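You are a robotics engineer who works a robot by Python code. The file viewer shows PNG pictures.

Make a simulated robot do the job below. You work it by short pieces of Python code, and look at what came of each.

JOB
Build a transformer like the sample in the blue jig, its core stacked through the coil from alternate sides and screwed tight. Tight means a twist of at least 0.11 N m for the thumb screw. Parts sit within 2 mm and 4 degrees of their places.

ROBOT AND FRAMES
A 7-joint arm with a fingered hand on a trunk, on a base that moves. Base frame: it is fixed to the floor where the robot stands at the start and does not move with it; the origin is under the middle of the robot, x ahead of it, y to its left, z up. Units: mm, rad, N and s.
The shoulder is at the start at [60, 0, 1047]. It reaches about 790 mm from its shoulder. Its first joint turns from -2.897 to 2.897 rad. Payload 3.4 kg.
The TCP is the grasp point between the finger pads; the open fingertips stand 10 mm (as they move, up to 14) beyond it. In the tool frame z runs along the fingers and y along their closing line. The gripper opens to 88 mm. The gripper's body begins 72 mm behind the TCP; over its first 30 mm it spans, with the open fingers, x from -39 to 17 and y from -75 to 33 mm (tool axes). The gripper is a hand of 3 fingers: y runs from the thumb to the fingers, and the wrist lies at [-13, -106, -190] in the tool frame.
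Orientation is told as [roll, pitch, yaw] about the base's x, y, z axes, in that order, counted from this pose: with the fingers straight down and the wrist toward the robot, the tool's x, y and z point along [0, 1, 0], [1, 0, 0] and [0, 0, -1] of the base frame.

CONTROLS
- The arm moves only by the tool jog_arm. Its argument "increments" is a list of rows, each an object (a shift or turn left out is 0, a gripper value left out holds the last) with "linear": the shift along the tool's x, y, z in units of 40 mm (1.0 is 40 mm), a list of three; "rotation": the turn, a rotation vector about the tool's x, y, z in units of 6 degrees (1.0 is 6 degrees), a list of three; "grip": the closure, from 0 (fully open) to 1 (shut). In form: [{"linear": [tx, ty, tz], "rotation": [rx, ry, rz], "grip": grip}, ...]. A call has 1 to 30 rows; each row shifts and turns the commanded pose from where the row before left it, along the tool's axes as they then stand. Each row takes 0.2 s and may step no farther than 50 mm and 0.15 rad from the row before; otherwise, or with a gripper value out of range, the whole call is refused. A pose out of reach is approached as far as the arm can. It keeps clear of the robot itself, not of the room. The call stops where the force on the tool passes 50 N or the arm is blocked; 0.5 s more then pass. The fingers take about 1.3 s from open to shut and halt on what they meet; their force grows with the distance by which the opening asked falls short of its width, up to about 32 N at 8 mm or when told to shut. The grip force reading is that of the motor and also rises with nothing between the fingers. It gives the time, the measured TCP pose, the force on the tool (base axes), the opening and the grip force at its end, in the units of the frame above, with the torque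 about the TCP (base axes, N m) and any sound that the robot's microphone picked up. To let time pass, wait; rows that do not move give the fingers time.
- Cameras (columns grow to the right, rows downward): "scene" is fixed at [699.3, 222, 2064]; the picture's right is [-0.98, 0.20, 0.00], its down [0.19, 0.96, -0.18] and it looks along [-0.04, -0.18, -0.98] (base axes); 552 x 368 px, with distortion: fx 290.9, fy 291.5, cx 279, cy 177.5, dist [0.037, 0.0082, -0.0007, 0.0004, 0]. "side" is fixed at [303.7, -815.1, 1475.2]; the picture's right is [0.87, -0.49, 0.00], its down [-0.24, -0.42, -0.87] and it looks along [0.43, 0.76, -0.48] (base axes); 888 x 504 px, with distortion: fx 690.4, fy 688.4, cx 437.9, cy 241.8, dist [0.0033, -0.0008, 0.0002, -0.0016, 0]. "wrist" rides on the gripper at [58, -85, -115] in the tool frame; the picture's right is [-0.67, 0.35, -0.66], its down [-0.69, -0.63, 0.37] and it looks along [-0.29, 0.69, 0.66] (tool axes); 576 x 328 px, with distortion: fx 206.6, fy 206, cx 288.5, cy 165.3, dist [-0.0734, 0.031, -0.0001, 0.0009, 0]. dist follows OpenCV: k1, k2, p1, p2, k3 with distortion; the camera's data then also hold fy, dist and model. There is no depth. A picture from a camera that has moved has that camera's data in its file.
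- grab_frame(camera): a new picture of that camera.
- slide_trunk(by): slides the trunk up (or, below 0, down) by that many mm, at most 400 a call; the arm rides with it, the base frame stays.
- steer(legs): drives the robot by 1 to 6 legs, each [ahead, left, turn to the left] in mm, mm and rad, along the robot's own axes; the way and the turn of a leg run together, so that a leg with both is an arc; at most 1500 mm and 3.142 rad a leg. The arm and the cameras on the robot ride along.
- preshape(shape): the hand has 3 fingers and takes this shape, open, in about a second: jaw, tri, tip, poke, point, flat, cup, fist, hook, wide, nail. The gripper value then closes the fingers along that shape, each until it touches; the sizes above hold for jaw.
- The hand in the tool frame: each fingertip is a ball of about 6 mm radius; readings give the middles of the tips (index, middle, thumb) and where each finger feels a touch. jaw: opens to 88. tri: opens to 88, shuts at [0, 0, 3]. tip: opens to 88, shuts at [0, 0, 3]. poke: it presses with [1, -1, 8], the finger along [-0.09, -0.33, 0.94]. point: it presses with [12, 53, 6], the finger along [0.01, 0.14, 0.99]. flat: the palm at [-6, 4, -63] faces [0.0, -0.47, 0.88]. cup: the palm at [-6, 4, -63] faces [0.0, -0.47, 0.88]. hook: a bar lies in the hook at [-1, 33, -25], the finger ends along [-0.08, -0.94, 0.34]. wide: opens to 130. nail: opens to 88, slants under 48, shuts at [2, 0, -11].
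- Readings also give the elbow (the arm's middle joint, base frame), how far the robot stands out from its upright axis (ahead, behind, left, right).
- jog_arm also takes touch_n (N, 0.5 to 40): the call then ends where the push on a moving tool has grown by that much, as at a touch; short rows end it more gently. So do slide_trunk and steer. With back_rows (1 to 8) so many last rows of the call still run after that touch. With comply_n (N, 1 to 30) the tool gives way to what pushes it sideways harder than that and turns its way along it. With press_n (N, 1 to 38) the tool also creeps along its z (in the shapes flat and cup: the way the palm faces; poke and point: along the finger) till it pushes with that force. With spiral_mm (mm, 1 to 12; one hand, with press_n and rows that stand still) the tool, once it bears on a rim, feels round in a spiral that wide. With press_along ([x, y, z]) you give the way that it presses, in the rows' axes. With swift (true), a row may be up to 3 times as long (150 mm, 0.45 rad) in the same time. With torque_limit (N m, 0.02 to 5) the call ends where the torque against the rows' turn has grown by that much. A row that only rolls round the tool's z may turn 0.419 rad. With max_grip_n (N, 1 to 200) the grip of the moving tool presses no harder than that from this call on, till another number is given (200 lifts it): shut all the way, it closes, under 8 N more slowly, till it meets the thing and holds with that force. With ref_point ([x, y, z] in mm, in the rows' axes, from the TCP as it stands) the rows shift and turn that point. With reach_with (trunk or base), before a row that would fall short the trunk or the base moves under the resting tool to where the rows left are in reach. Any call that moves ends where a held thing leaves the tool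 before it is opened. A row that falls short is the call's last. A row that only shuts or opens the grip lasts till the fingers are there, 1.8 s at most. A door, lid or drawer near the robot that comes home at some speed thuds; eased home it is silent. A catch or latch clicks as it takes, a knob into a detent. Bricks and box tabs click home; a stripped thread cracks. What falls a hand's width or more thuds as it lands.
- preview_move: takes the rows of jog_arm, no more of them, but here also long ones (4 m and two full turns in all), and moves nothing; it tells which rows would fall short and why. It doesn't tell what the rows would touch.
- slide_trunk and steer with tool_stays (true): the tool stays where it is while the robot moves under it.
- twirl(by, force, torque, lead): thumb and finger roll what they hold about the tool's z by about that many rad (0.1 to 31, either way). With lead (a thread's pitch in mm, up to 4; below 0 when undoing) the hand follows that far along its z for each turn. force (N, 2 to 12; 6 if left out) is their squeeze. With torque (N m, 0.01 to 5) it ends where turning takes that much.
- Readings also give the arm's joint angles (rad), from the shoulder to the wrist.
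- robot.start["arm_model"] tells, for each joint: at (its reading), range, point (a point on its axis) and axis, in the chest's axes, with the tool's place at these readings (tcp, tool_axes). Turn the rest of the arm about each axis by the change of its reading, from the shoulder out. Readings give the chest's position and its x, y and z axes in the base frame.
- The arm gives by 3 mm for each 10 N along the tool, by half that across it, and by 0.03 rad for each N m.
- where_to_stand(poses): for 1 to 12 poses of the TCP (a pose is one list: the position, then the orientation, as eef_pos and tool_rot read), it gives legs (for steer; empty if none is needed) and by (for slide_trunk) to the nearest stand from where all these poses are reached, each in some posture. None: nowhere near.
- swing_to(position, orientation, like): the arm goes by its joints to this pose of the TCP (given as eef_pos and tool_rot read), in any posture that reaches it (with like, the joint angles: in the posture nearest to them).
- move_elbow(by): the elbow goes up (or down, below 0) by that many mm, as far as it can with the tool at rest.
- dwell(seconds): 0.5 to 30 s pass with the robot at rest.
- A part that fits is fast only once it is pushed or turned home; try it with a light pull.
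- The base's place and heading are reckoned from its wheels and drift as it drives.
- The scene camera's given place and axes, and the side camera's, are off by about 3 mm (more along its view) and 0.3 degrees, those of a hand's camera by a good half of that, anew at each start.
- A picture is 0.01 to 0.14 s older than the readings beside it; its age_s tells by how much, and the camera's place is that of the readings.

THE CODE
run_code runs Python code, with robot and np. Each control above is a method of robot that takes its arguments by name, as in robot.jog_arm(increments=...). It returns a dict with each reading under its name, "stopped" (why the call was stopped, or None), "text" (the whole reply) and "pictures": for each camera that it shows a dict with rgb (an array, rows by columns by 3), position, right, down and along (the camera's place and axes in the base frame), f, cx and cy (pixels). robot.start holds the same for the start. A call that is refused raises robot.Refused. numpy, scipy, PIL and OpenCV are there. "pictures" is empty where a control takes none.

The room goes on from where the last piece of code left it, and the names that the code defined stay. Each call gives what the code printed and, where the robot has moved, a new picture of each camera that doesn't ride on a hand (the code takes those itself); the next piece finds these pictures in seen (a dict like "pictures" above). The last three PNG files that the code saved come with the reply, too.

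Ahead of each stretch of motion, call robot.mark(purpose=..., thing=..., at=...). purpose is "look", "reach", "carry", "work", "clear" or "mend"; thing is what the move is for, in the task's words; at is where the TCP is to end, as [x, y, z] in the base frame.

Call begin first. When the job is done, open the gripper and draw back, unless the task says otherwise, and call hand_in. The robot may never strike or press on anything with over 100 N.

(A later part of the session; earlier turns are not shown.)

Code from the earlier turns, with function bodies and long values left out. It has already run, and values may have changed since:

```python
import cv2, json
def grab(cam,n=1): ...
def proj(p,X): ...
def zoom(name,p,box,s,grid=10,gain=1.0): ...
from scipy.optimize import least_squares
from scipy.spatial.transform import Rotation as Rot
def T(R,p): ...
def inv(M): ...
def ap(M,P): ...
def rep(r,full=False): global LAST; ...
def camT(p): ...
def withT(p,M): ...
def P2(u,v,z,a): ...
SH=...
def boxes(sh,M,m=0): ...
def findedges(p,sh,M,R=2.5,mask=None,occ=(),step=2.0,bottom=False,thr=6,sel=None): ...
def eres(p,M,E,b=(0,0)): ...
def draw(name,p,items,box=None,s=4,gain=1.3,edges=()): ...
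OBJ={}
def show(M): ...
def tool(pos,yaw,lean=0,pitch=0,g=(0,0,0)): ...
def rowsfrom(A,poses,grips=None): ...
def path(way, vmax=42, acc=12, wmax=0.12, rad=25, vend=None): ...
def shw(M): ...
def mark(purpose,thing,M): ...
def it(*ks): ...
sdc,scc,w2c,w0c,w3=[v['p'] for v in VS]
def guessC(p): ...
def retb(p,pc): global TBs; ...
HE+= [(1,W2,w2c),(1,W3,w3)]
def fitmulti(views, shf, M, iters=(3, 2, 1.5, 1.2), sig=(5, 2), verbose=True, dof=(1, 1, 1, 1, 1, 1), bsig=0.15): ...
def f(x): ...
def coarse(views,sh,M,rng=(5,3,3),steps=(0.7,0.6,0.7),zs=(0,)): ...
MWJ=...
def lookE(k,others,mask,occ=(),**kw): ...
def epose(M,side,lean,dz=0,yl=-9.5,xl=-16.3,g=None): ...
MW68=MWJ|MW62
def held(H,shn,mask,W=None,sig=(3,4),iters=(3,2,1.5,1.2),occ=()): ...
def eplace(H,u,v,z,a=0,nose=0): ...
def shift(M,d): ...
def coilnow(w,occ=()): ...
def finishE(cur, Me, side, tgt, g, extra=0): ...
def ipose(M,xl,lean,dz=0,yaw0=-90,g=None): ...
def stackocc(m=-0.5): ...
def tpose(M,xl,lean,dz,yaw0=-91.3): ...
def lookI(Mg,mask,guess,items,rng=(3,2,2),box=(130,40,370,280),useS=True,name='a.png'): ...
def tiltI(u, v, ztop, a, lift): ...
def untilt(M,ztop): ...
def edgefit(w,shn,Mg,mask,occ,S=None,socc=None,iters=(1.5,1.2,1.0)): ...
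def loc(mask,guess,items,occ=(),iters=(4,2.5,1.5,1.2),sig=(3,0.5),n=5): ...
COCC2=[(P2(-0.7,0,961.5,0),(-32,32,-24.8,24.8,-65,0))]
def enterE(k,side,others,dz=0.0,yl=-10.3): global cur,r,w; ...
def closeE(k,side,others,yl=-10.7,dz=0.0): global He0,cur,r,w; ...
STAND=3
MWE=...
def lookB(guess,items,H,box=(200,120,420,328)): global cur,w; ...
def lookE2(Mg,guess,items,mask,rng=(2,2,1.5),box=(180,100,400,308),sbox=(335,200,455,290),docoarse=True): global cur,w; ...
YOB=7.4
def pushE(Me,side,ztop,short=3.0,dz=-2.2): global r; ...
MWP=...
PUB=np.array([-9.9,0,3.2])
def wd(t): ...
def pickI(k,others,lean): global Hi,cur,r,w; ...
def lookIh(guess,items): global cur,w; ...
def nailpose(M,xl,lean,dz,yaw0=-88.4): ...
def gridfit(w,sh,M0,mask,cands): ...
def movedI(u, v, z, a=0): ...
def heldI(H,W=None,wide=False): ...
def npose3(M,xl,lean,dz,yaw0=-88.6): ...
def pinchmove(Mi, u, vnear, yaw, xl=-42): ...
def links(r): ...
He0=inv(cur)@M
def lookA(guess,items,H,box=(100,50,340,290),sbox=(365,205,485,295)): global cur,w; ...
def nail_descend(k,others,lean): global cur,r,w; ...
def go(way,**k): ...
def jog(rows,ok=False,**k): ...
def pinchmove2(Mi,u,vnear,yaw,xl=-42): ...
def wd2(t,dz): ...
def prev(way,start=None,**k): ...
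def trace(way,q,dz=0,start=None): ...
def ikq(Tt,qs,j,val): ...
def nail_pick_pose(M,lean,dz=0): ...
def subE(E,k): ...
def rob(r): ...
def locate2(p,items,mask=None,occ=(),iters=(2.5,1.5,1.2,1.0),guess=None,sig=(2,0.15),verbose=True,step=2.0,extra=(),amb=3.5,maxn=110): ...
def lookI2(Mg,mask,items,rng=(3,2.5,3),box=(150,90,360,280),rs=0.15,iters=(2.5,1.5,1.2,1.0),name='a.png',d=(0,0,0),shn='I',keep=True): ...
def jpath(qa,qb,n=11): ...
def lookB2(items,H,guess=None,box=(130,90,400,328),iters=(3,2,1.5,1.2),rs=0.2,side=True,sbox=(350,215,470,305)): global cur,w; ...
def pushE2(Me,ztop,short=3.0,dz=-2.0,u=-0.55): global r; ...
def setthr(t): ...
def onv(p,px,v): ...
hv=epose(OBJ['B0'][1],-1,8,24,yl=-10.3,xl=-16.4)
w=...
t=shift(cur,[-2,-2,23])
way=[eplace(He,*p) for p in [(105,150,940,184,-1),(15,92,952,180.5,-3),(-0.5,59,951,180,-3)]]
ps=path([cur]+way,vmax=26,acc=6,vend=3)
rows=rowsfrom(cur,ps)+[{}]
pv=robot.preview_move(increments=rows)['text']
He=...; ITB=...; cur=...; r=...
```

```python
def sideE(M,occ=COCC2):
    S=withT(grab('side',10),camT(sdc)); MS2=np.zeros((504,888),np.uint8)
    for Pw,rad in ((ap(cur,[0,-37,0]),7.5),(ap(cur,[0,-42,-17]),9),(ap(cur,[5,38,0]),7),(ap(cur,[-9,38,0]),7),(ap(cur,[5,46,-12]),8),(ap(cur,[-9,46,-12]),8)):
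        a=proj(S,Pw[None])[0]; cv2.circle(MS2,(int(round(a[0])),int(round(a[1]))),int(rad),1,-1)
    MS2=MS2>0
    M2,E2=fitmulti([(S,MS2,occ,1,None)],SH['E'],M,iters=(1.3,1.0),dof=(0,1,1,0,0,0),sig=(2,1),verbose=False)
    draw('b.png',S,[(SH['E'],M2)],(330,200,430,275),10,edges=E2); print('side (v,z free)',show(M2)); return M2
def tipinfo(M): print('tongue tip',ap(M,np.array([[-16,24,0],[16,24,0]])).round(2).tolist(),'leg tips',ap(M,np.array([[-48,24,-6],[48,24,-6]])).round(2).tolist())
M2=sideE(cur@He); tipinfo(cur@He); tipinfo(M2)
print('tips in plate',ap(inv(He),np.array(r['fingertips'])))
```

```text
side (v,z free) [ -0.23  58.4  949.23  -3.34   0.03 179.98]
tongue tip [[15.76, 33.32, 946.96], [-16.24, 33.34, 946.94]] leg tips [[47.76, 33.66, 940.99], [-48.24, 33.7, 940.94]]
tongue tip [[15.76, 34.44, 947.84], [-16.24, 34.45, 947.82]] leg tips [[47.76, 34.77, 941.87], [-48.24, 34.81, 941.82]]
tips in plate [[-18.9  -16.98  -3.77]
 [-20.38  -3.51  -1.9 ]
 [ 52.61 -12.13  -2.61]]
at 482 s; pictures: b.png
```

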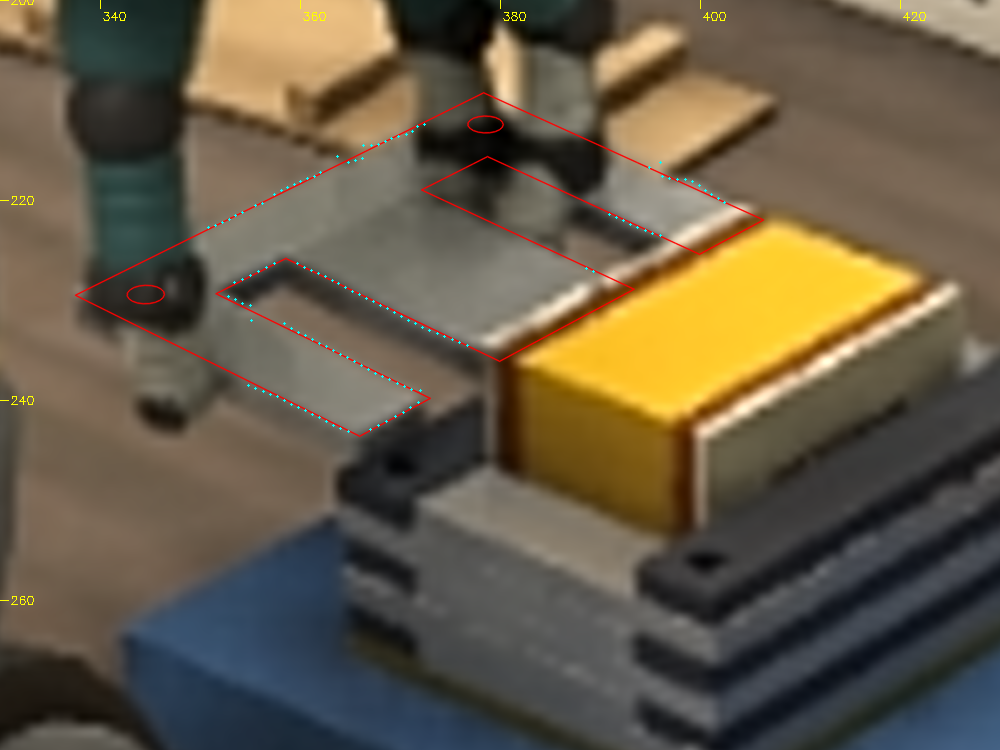

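```python
def jointE(M,occ=COCC2,name='b.png'):
    S=withT(grab('side',10),camT(sdc)); MS2=np.zeros((504,888),np.uint8)
    for Pw,rad in ((ap(cur,[0,-37,0]),7.5),(ap(cur,[0,-42,-17]),9),(ap(cur,[5,38,0]),7),(ap(cur,[-9,38,0]),7),(ap(cur,[5,46,-12]),8),(ap(cur,[-9,46,-12]),8)):
        a=proj(S,Pw[None])[0]; cv2.circle(MS2,(int(round(a[0])),int(round(a[1]))),int(rad),1,-1)
    MS2=MS2>0
    ray_=ap(M,[10,0,0])-w['position']; ray_/=np.linalg.norm(ray_); out=[]
    for it_ in range(2):
        E=findedges(S,SH['E'],M,1.3,MS2,occ,step=1.5)
        s=least_squares(lambda x:np.r_[rob(eres(S,shift(M,ray_*x[0]),E,[x[1],0])/0.3)*E['w'],x[1]/0.1],[0,0]); M=shift(M,ray_*s.x[0]); out.append(s.x)
    print('along ray',out,'mad',np.median(np.abs(eres(S,M,E,[s.x[1],0]))),'ray',ray_)
    draw(name,S,[(SH['E'],M)]+it('I0'),(330,200,450,285),9,edges=[E]); print('joint',show(M)); tipinfo(M); return M
Mj=jointE(cur@He)
S=withT(grab('side',10),camT(sdc))
for k in ('I0','B1','I1'):
    Ms,E2=fitmulti([(S,None,COCC2+(boxes(SH['I'],OBJ['I0'][1]) if k!='I0' else [])+boxes(SH['E'],Mj),1,None)],SH[OBJ[k][0]],OBJ[k][1],iters=(1.2,1.0),dof=(1,1,0,0,0,0)); print(k,show(Ms),show(OBJ[k][1]))
```

```text
along ray [array([-1.77,  0.01]), array([-0.11,  0.04])] mad 0.14324334648706838 ray [ 0.55 -0.49 -0.67]
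joint [ -1.27  58.21 949.61  -3.34   0.03 179.98]
tongue tip [[14.72, 34.24, 948.22], [-17.28, 34.25, 948.21]] leg tips [[46.72, 34.58, 942.25], [-49.28, 34.62, 942.2]]
fitmulti [(116, 0.052)] bias [-0.03  0.1 ]
I0 [  -0.35  -31.54  945.55    0.      0.   -179.97] [  -0.5   -31.46  945.55    0.      0.   -179.97]
fitmulti [(50, 0.156)] bias [0.21 0.  ]
B1 [  0.21  -1.51 939.55   0.     0.    -0.08] [ -0.59  -0.34 939.55   0.     0.    -0.08]
fitmulti [(35, 0.141)] bias [0.13 0.19]
I1 [ -1.17  31.46 939.55   0.     0.    -0.53] [ -0.95  31.85 939.55   0.     0.    -0.53]
at 482 s; pictures: b.png
```

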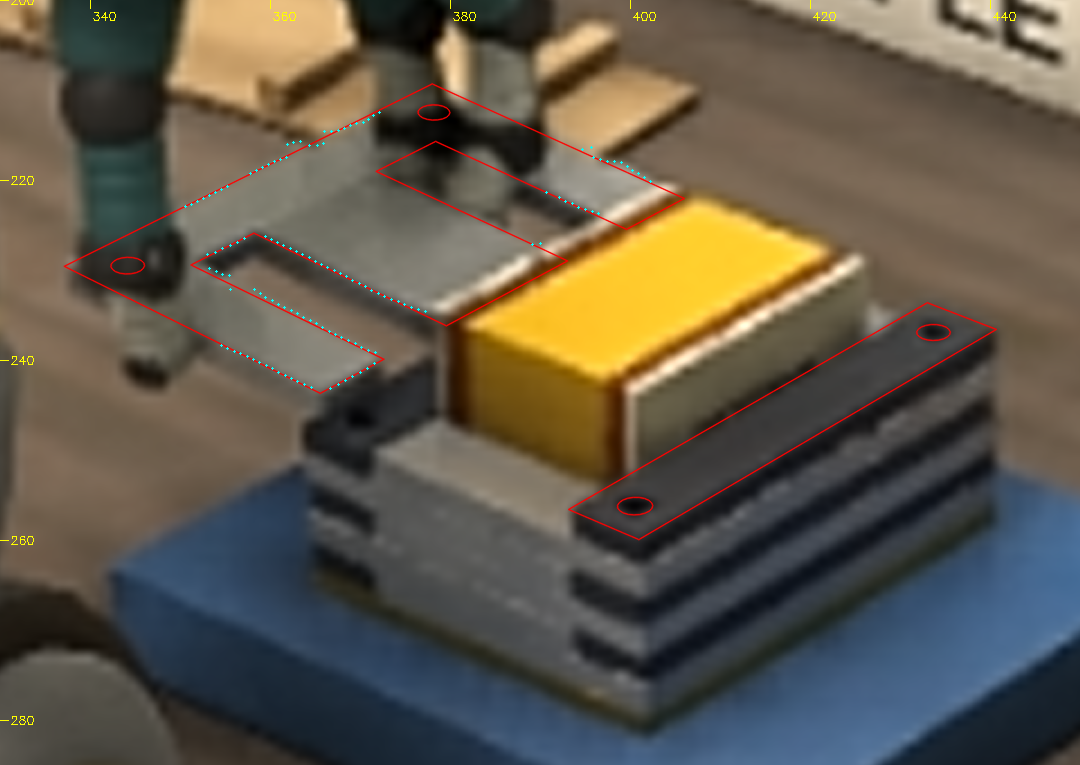

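```python
t=shift(cur,[0.1,-8.2,-1.3])
r=go([t],start=cur,vmax=3,acc=1.5,extra=[{}])
He=lookB2(ITB,He,box=(190,120,400,328),side=False); tipinfo(cur@He)
M2=sideE(cur@He); tipinfo(M2)
zoom('c.png',w,(265,245,320,295),18,gain=1.6)
```

```text
t 483.3 pos [684.4, 109.7, 948.1] rot [-0.093, -0.004, 0.377] F [-0.5, -0.1, -1.7] M [-0.02, 0.04, 0.01] w 58.9 gf 14.3 stop None
   touch [[5.6, 32.4, 2.2], [-8.4, 32.0, 2.7], [-0.2, -31.7, 3.1]]
   joints allow a turn about the tool's z of [2.793, -0.349]
  now [-16.6   61.76 947.15  -5.32  -0.17  -0.08] err [-0.66  0.33 -0.54] q [-0.28  0.03  0.51  2.26 -0.96  0.65  1.49] tips [[5.2, 34.7, 3.0], [-8.4, 36.2, 3.2], [0.1, -36.8, 2.5]]
guess [-16.6   61.76 947.15  -5.32  -0.17  -0.08]
locate2 [(76, 0.04), (24, 0.05), (31, 0.16)] bias [-0.02  0.01] dpos [0.33 0.59 0.51] drot [-0.08 -0.04  0.03]
tcp [-16.16  62.26 947.8   -5.4   -0.21  -0.05] E [  -0.45   49.98  947.41   -3.15    0.09 -179.97] slip [ 0.11 -0.06  0.22  0.19 -0.04 -0.01]
coil [ -0.61  -0.18 960.79   0.65  -0.41  -0.07]
tongue tip [[15.56, 26.02, 946.11], [-16.43, 26.01, 946.06]] leg tips [[47.57, 26.37, 940.17], [-48.43, 26.32, 940.02]]
side (v,z free) [  -0.45   50.68  948.19   -3.15    0.09 -179.97]
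tongue tip [[15.56, 26.73, 946.9], [-16.44, 26.71, 946.85]] leg tips [[47.57, 27.08, 940.95], [-48.43, 27.02, 940.81]]
at 483 s; pictures: scene, side, a.png, b.png, c.png
```

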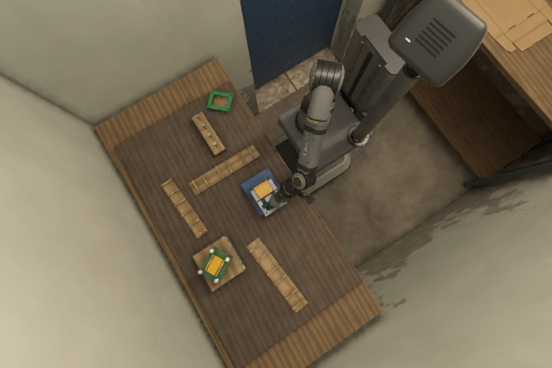

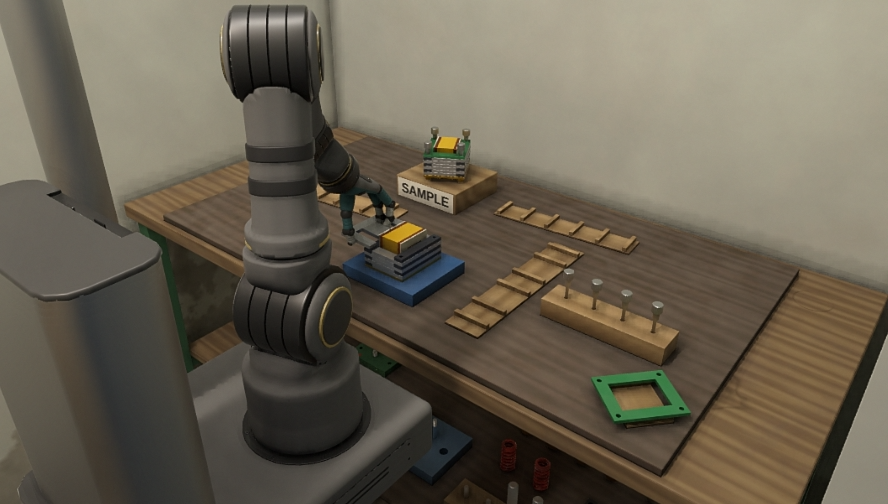

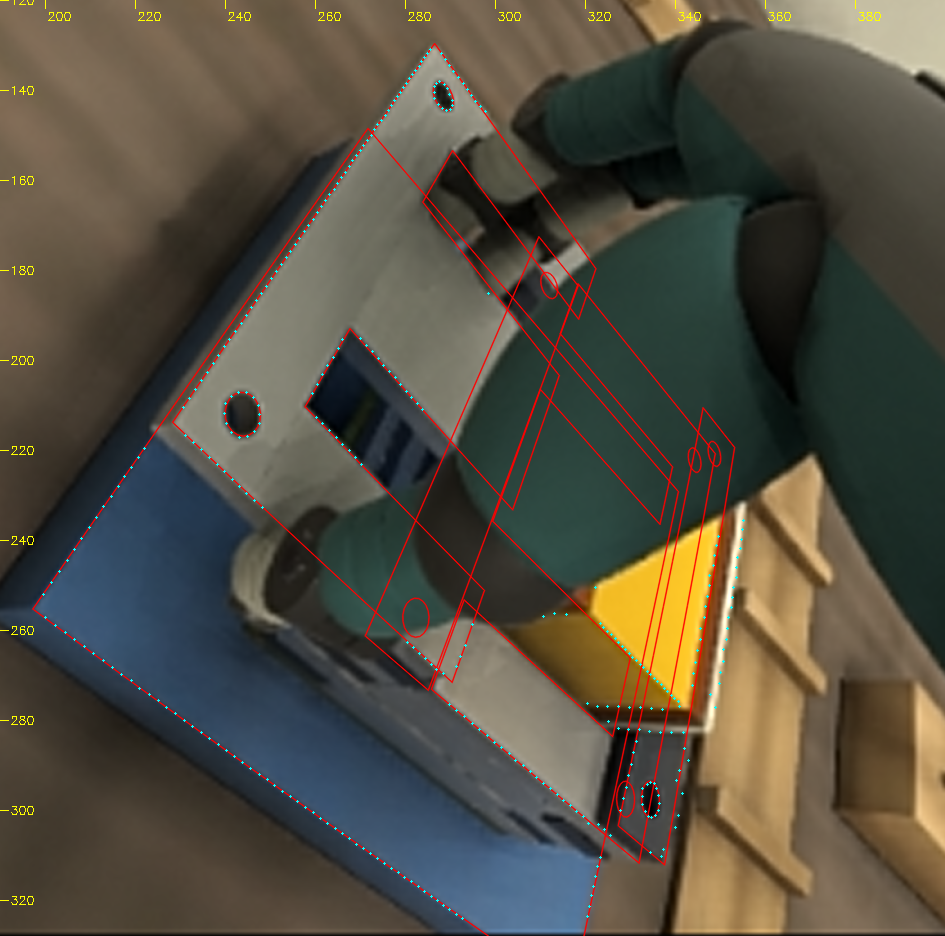

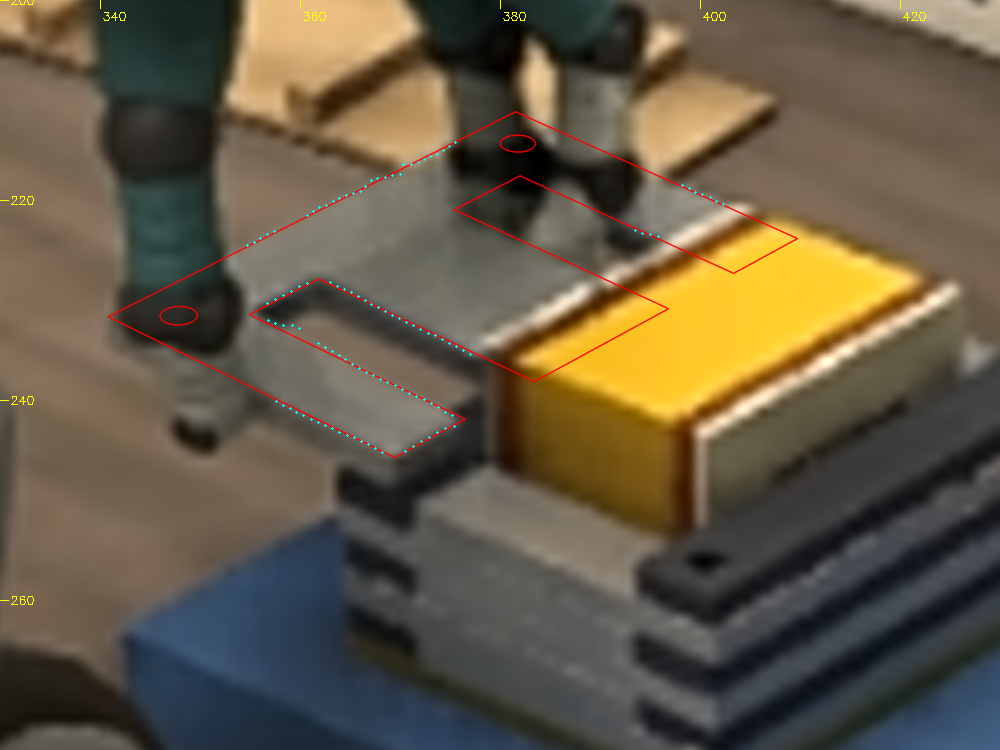

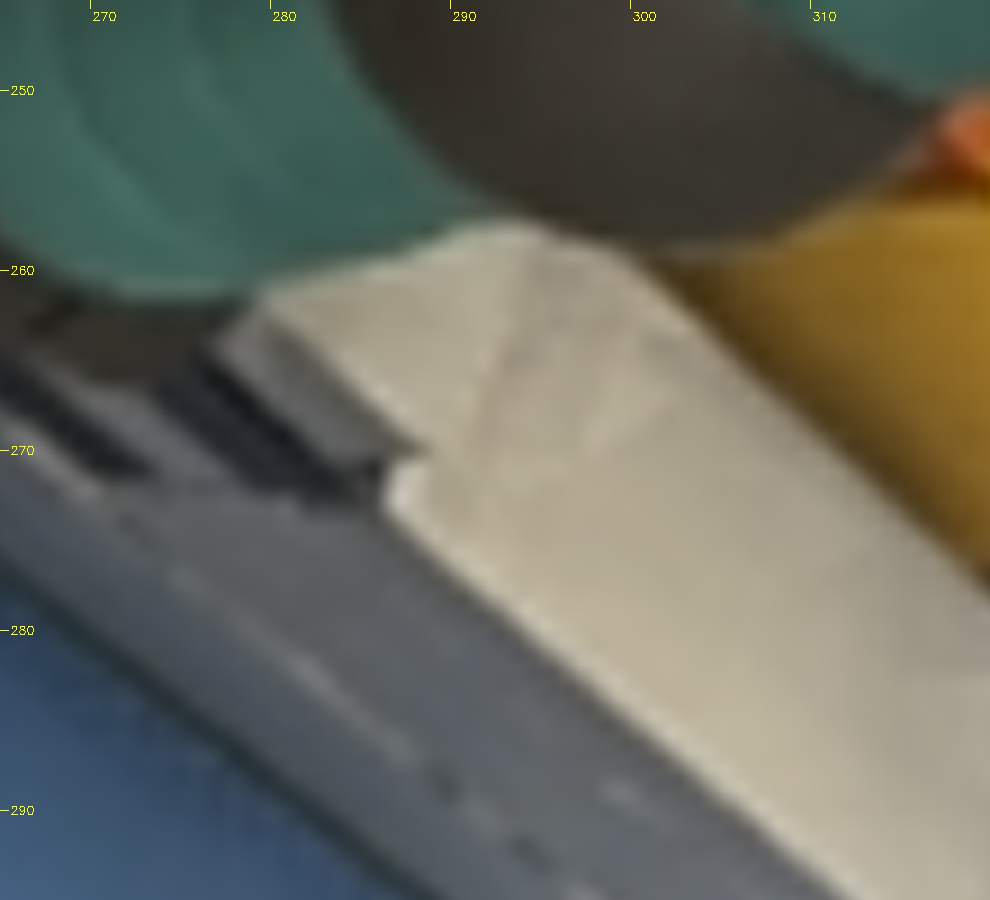

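```python
t=shift(cur,[0.05,-14.5,0])
r=go([t],start=cur,vmax=2.5,acc=1.2,extra=[{}],kw={'touch_n':2.3})
He=lookB2(ITB,He,box=(190,120,400,328),side=False); tipinfo(cur@He)
M2=sideE(cur@He); tipinfo(M2)
```

```text
t 485.4 pos [688.6, 98.4, 947.4] rot [-0.093, -0.004, 0.379] F [-0.3, 0.3, -2.8] M [0.04, 0.03, 0.0] w 57.9 gf 14.0 stop stopped in row 8: the force on the tool changed by as much as was asked; the commanded pose now lies on the row's line, as far along as the tool got
   touch [[5.5, 32.1, 2.4], [-9.9, 32.5, 3.8], [1.6, -31.2, 3.3]]
   joints allow a turn about the tool's z of [2.967, -0.349]
   stopped in row 8 the force on the tool changed by as much as was asked; the commanded pose now lies on the row's line, as far along as the tool got
  now [-15.77  51.02 947.68  -5.37  -0.12  -0.1 ] err [ 0.34  3.26 -0.12] q [-0.27 -0.    0.5   2.29 -0.94  0.62  1.46] tips [[5.4, 35.7, 2.4], [-8.4, 36.2, 3.2], [1.8, -35.2, 3.4]]
guess [-15.77  51.02 947.68  -5.37  -0.12  -0.1 ]
locate2 [(109, 0.06), (21, 0.08), (31, 0.13)] bias [-0.03  0.02] dpos [-0.67  0.5   0.17] drot [-0.07 -0.06  0.08]
tcp [-16.23  51.51 948.02  -5.44  -0.18  -0.01] E [ -0.27  39.63 947.41  -3.94  -0.35 179.56] slip [-0.24 -0.37 -0.23 -0.83 -0.38 -0.53]
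coil [  0.06   0.39 960.8    0.65  -0.41  -0.07]
tongue tip [[15.54, 15.56, 945.67], [-16.46, 15.81, 945.86]] leg tips [[47.5, 15.73, 939.49], [-48.49, 16.46, 940.07]]
side (v,z free) [ -0.26  40.19 947.93  -3.94  -0.35 179.56]
tongue tip [[15.54, 16.13, 946.18], [-16.45, 16.37, 946.37]] leg tips [[47.51, 16.3, 940.0], [-48.49, 17.03, 940.58]]
at 485 s; pictures: scene, side, a.png, b.png
```

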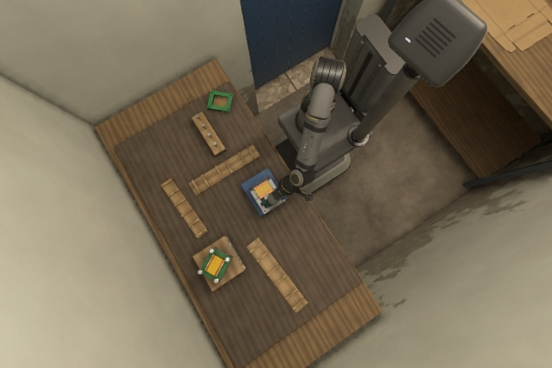

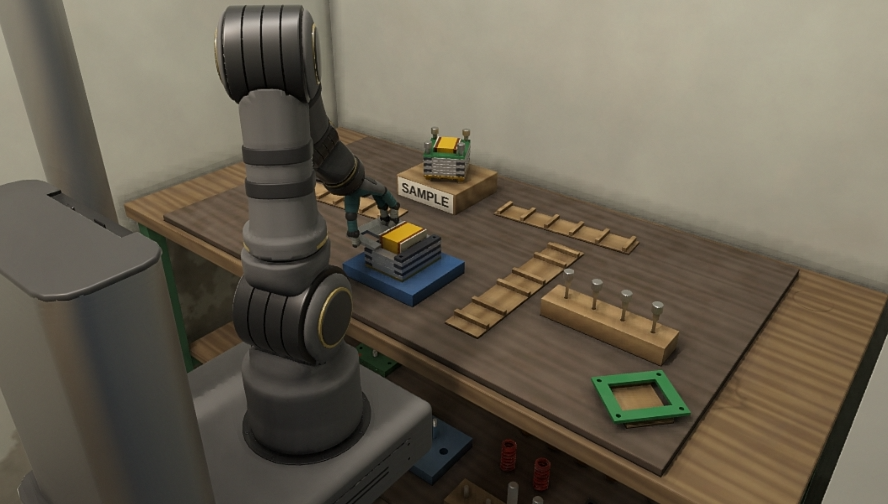

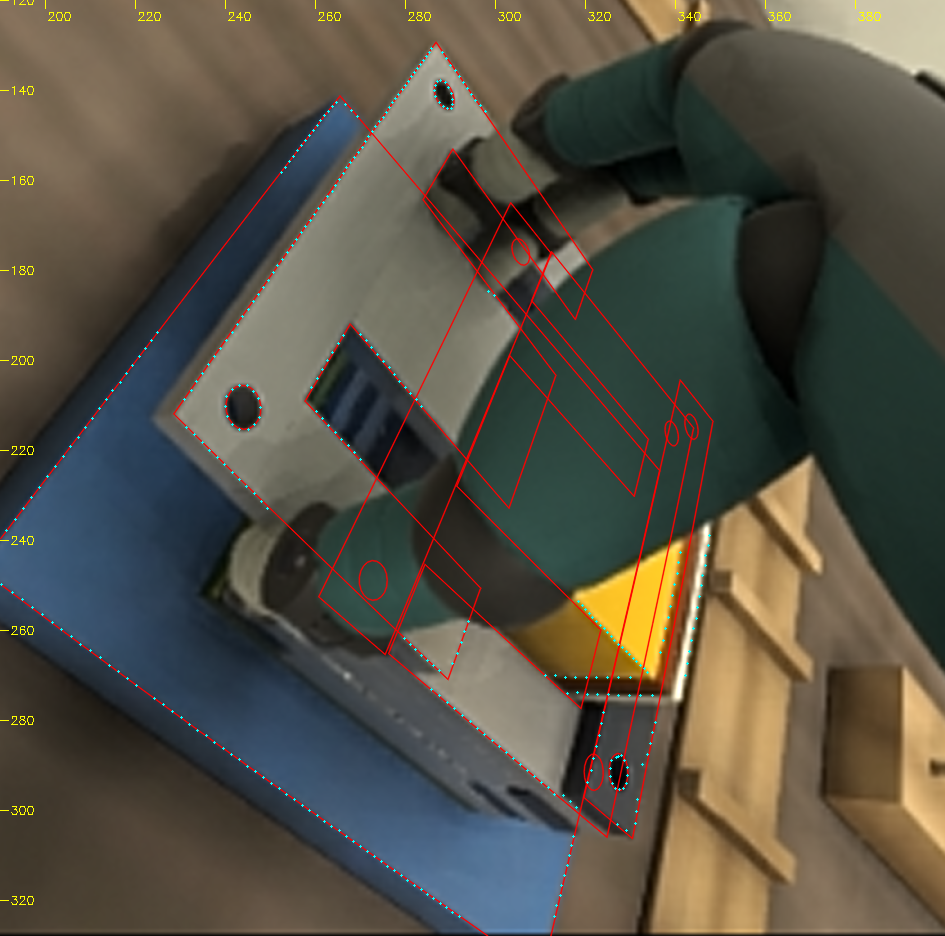

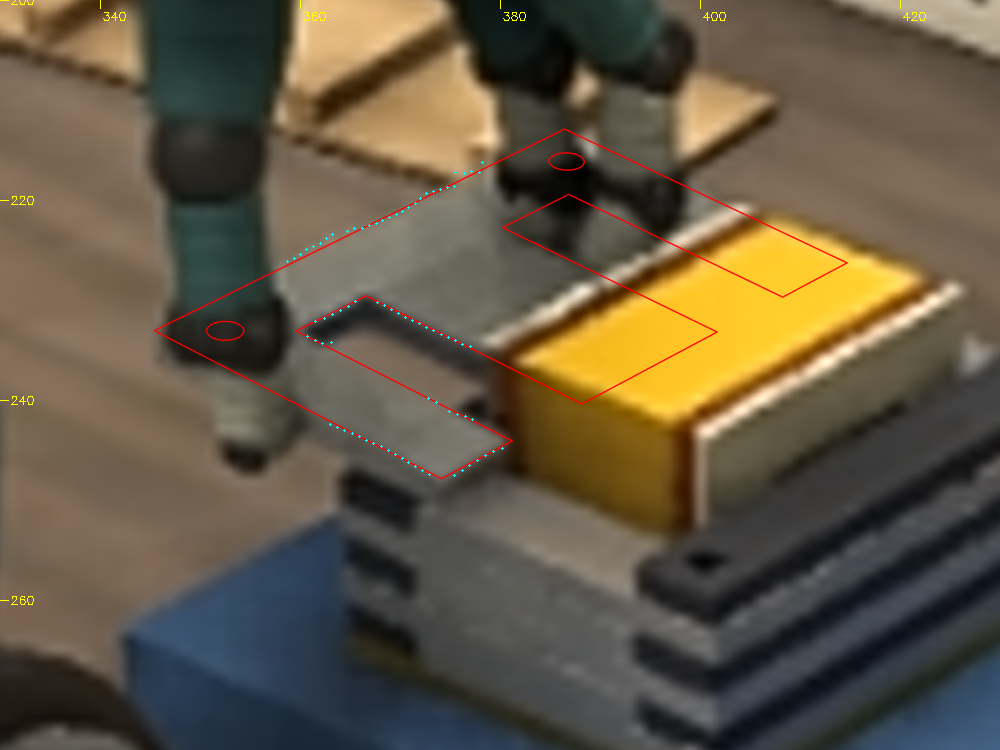

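```python
S=withT(grab('side',12),camT(sdc))
for k in ('I0',):
    Ms,E2=fitmulti([(S,None,COCC2,1,None)],SH[OBJ[k][0]],OBJ[k][1],iters=(1.2,1.0),dof=(1,1,0,0,0,1)); print(k,show(Ms),show(OBJ[k][1]))
zoom('a.png',S,(355,225,445,290),13,gain=1.8)
print(ap(cur,np.array(r['fingertips'])))
zoom('b.png',w,(225,235,345,315),10,gain=2)
```

```text
fitmulti [(115, 0.051)] bias [-0.01  0.09]
I0 [  -0.3   -31.54  945.55    0.      0.   -179.99] [  -0.5   -31.46  945.55    0.      0.   -179.97]
[[ 19.48  56.65 945.23]
 [ 19.98  42.83 945.74]
 [-51.42  52.99 944.35]]
at 485 s; pictures: a.png, b.png
```

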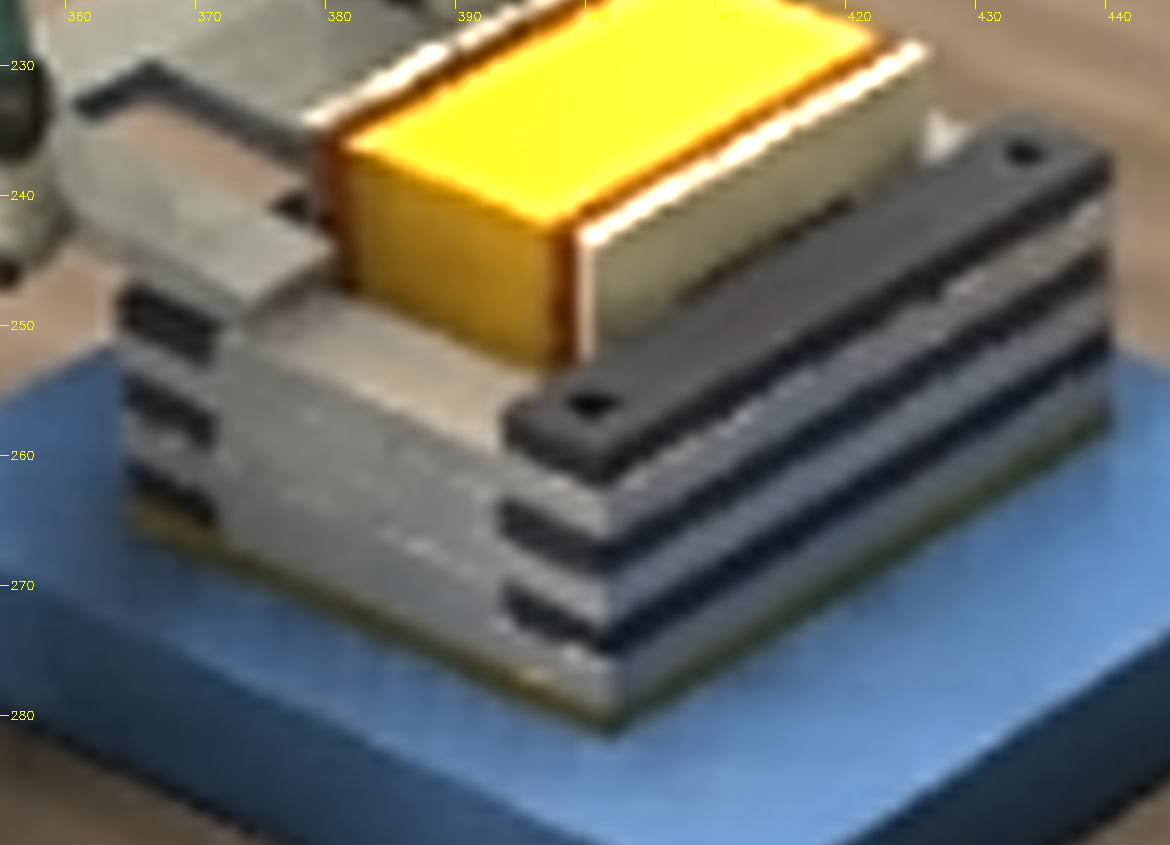

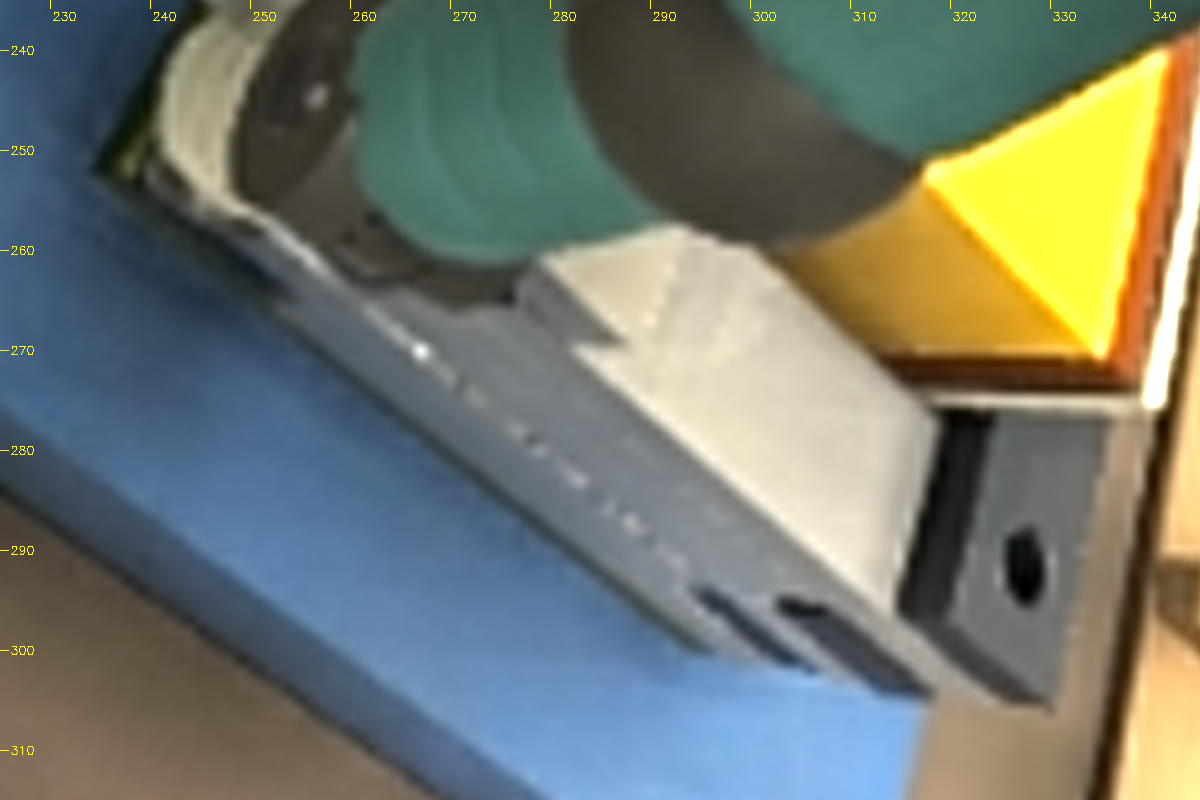

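```python
mark('clear','E plate',shift(cur,[0,0,13]))
t1=shift(cur,[0,0,-0.6]); t2=shift(cur,[0,0,12])
rows=rowsfrom(cur,[t1])+[{'grip':1-67/88},{},{}]+rowsfrom(t1,path([t1,t2],vmax=5,acc=1.5))+[{}]
r=jog(rows,ok=True)
if r['stopped']: print(r['text'])
Mg=P2(-0.3,40,945.55,180)@T(Rot.from_euler('x',4.4,degrees=True).as_matrix(),[0,0,0])
W=grab('wrist',8); w,Es=locate2(W,it(*ITB),MW68,occ=COCC2+stackocc()+boxes(SH['E'],Mg,2.5),guess=guessC(W),sig=(2,0.2)); cur=retb(W,w); HE.append((STAND,W,w)); print(shw(cur))
Mg=coarse([(w,MW68,COCC2)],SH['E'],Mg,(2,3,1.5))
S=withT(grab('side',8),camT(sdc))
Me,E=fitmulti([(w,MW68,COCC2,1,None),(S,None,COCC2,1,None)],SH['E'],Mg,iters=(2,1.5,1.2,1.0),sig=(3,3)); print(show(Me)); tipinfo(Me)
draw('a.png',w,it(*ITB)+[(SH['E'],Me)],(180,110,400,328),4.8,edges=Es+E[:1]); draw('b.png',S,[(SH['E'],Me)],(330,200,450,285),9,edges=E[1:])
```

```text
t 488.5 pos [688.9, 99.3, 960.2] rot [-0.093, -0.005, 0.377] F [0.9, 0.0, -1.0] M [-0.02, -0.03, 0.01] w 66.7 gf 0.0 stop None
   joints allow a turn about the tool's z of [2.793, -0.349]
locate2 [(106, 0.07), (18, 0.21), (3, 0.82), (33, 0.15)] bias [-0.03  0.01] dpos [ 0.75 -0.02 -1.4 ] drot [-0.05 -0.09  0.01]
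[-16.03  51.48 960.13  -5.43  -0.09  -0.  ]
fitmulti [(183, 0.11), (181, 0.123)] bias [-0.05 -0.01  0.04 -0.38]
[ -0.55  40.39 945.63   3.52  -0.46 179.45]
tongue tip [[15.23, 16.29, 946.97], [-16.77, 16.6, 947.23]] leg tips [[47.17, 15.61, 940.73], [-48.82, 16.54, 941.5]]
at 489 s; pictures: scene, side, a.png, b.png
```

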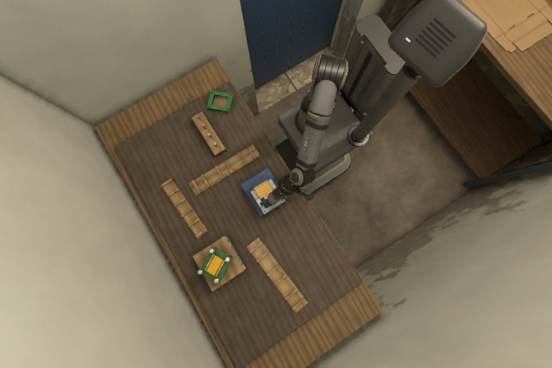

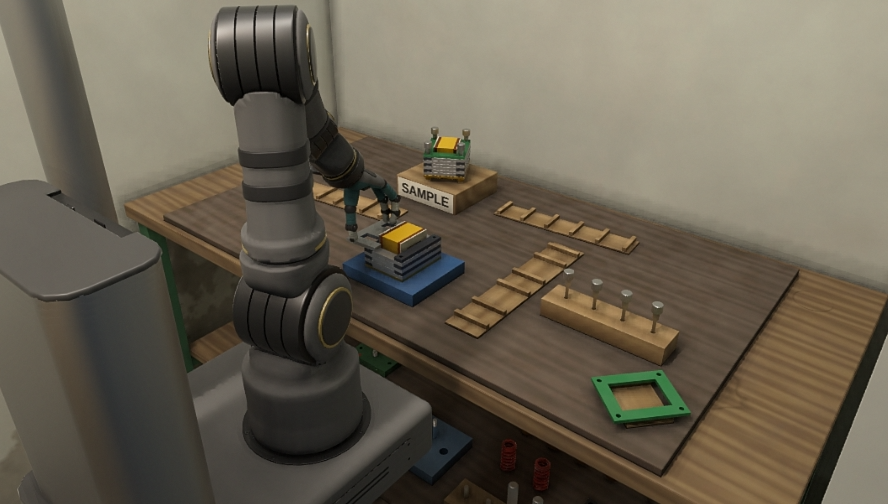

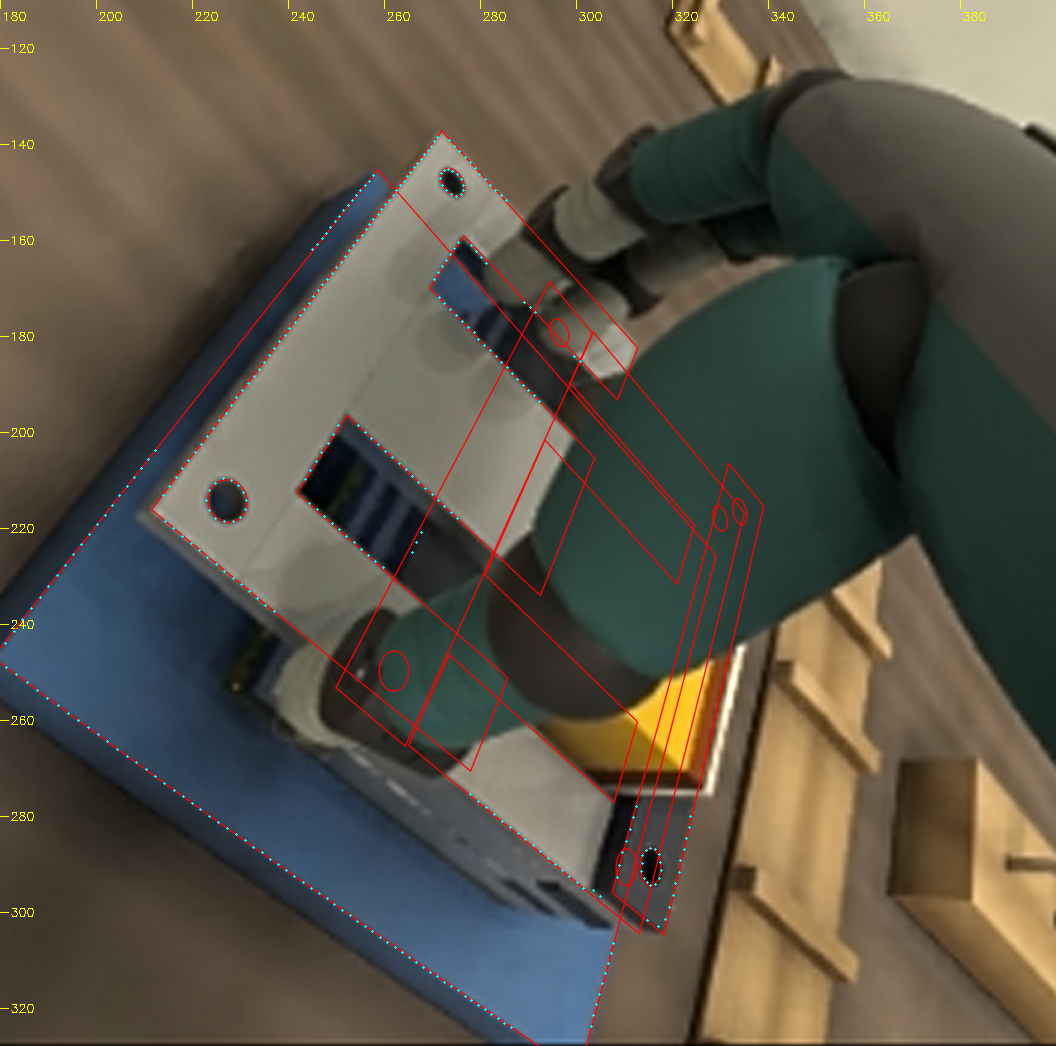

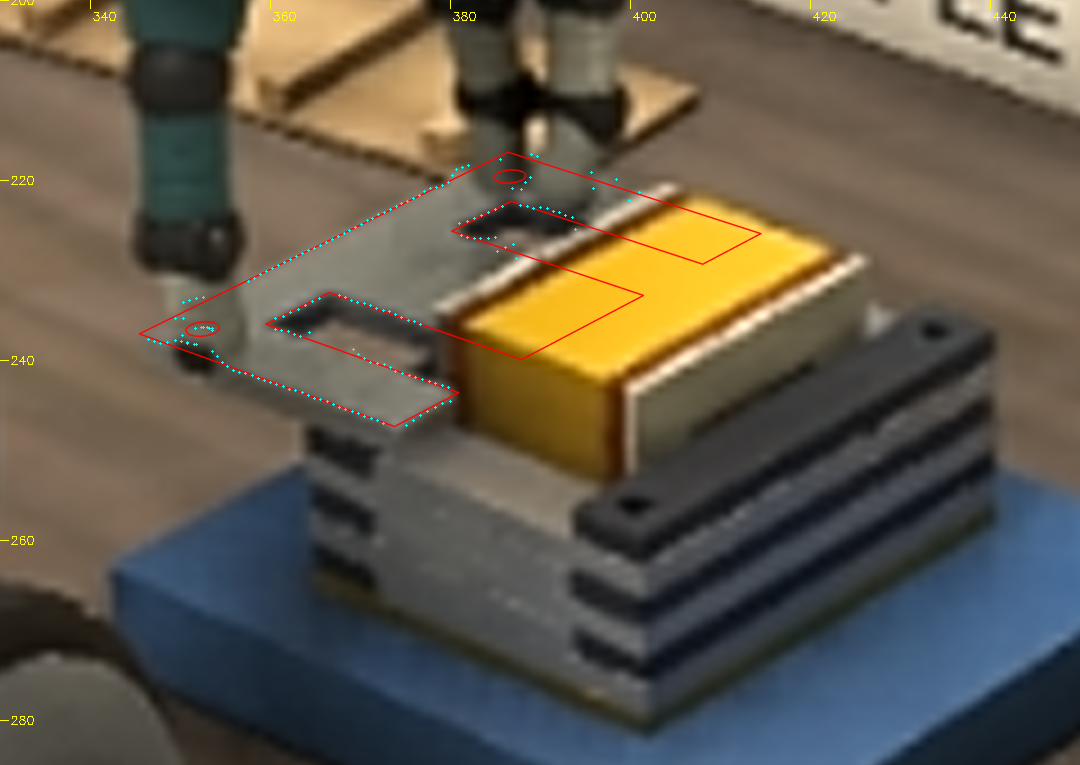

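```python
sp=ap(Me,[0,-40,-3]); print(sp)
b1=tool([sp[0],sp[1]+5,957],YOB-0.3,0,0,PUB); b2=tool([sp[0],sp[1]+4,940.8],YOB-0.3,0,0,PUB)
p1=tool([-0.55,sp[1]-10,942.2],YOB,0,0,PUB); p2=tool([-0.5,sp[1]-15,943.4],YOB,0,0,PUB); b3=tool([-0.45,43.5,943.6],YOB,0,0,PUB)
mark('work','E plate',shift(b3,[0,-3.3,0]))
ps=path([cur,b1,b2],vmax=20,acc=6,rad=6,vend=3)+path([b2,p1,p2,b3],vmax=3.2,acc=1.6,rad=2)
rows=rowsfrom(cur,ps,[1-50/88]*len(ps))+[{}]
pv=robot.preview_move(increments=rows)['text']; print(len(rows),pv)
if pv.startswith('every'):
    r=jog(rows,ok=True); print(r['joint angles'])
    cur,Me,w=lookI2(P2(-0.5,3.8,945.55,180),MWP,('J','I0'),box=(170,130,400,328),shn='E',rng=(2,3,1.5),rs=0.1); print('tips',ap(cur,np.array(r['fingertips'])),ap(cur,PUB),r.get('touch'))
    S=withT(grab('side',12),camT(sdc))
    Ms,E2=fitmulti([(S,None,COCC2,1,None)],SH['E'],Me,iters=(1.5,1.2,1.0),dof=(1,1,0,0,0,1)); print('side',show(Ms))
    Mi0,E3=fitmulti([(S,None,COCC2,1,None)],SH['I'],OBJ['I0'][1],iters=(1.2,1.0),dof=(1,1,0,0,0,1)); print('side I0',show(Mi0))
    draw('b.png',S,[(SH['E'],Ms),(SH['I'],Mi0)],(345,205,450,285),10,edges=E2)
```

```text
[ -0.21  80.13 940.18]
24 every row is in reach
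fingertips at the last pose, as now bent (base frame): [[733.0, 130.0, 943.0], [741.0, 117.0, 942.0], [667.0, 87.0, 944.0]]
t 493.4 pos [701.3, 105.9, 946.4] rot [0.001, -0.001, 0.503] F [0.2, -0.1, 0.8] M [0.0, -0.03, 0.01] w 50.0 gf 0.1 stop None
   touch [None, [-14.9, 32.0, 1.7], None]
   joints allow a turn about the tool's z of [3.142, 0.0]
[-0.211, -0.017, 0.433, 2.316, -0.866, 0.391, 1.258]
guess [ -0.2   54.47 946.37   0.07   0.07   7.32]
locate2 [(93, 0.07), (9, 0.15)] bias [0. 0.] dpos [ 1.3  -0.57 -0.39] drot [-0.   -0.01 -0.03]
tcp [  1.1   53.84 946.     0.06   0.06   7.29]
fitmulti [(67, 0.064)] bias [-0.24  0.07]
flat [   2.43    4.19  945.55    0.      0.   -179.96] | 6dof [   2.74    4.14  945.37   -0.64    0.38 -179.66]
tips [[ 31.91  62.83 943.37]
 [ 33.07  48.97 942.66]
 [-30.31  50.33 943.04]] [  2.35  44.03 942.79] [None, [-14.9, 32.0, 1.7], None]
fitmulti [(80, 0.067)] bias [ 0.08 -0.03]
side [  -0.31    4.54  945.55    0.      0.   -179.87]
fitmulti [(115, 0.06)] bias [-0.07  0.09]
side I0 [  -0.33  -31.65  945.55    0.      0.   -179.98]
at 493 s; pictures: scene, side, a.png, b.png
```

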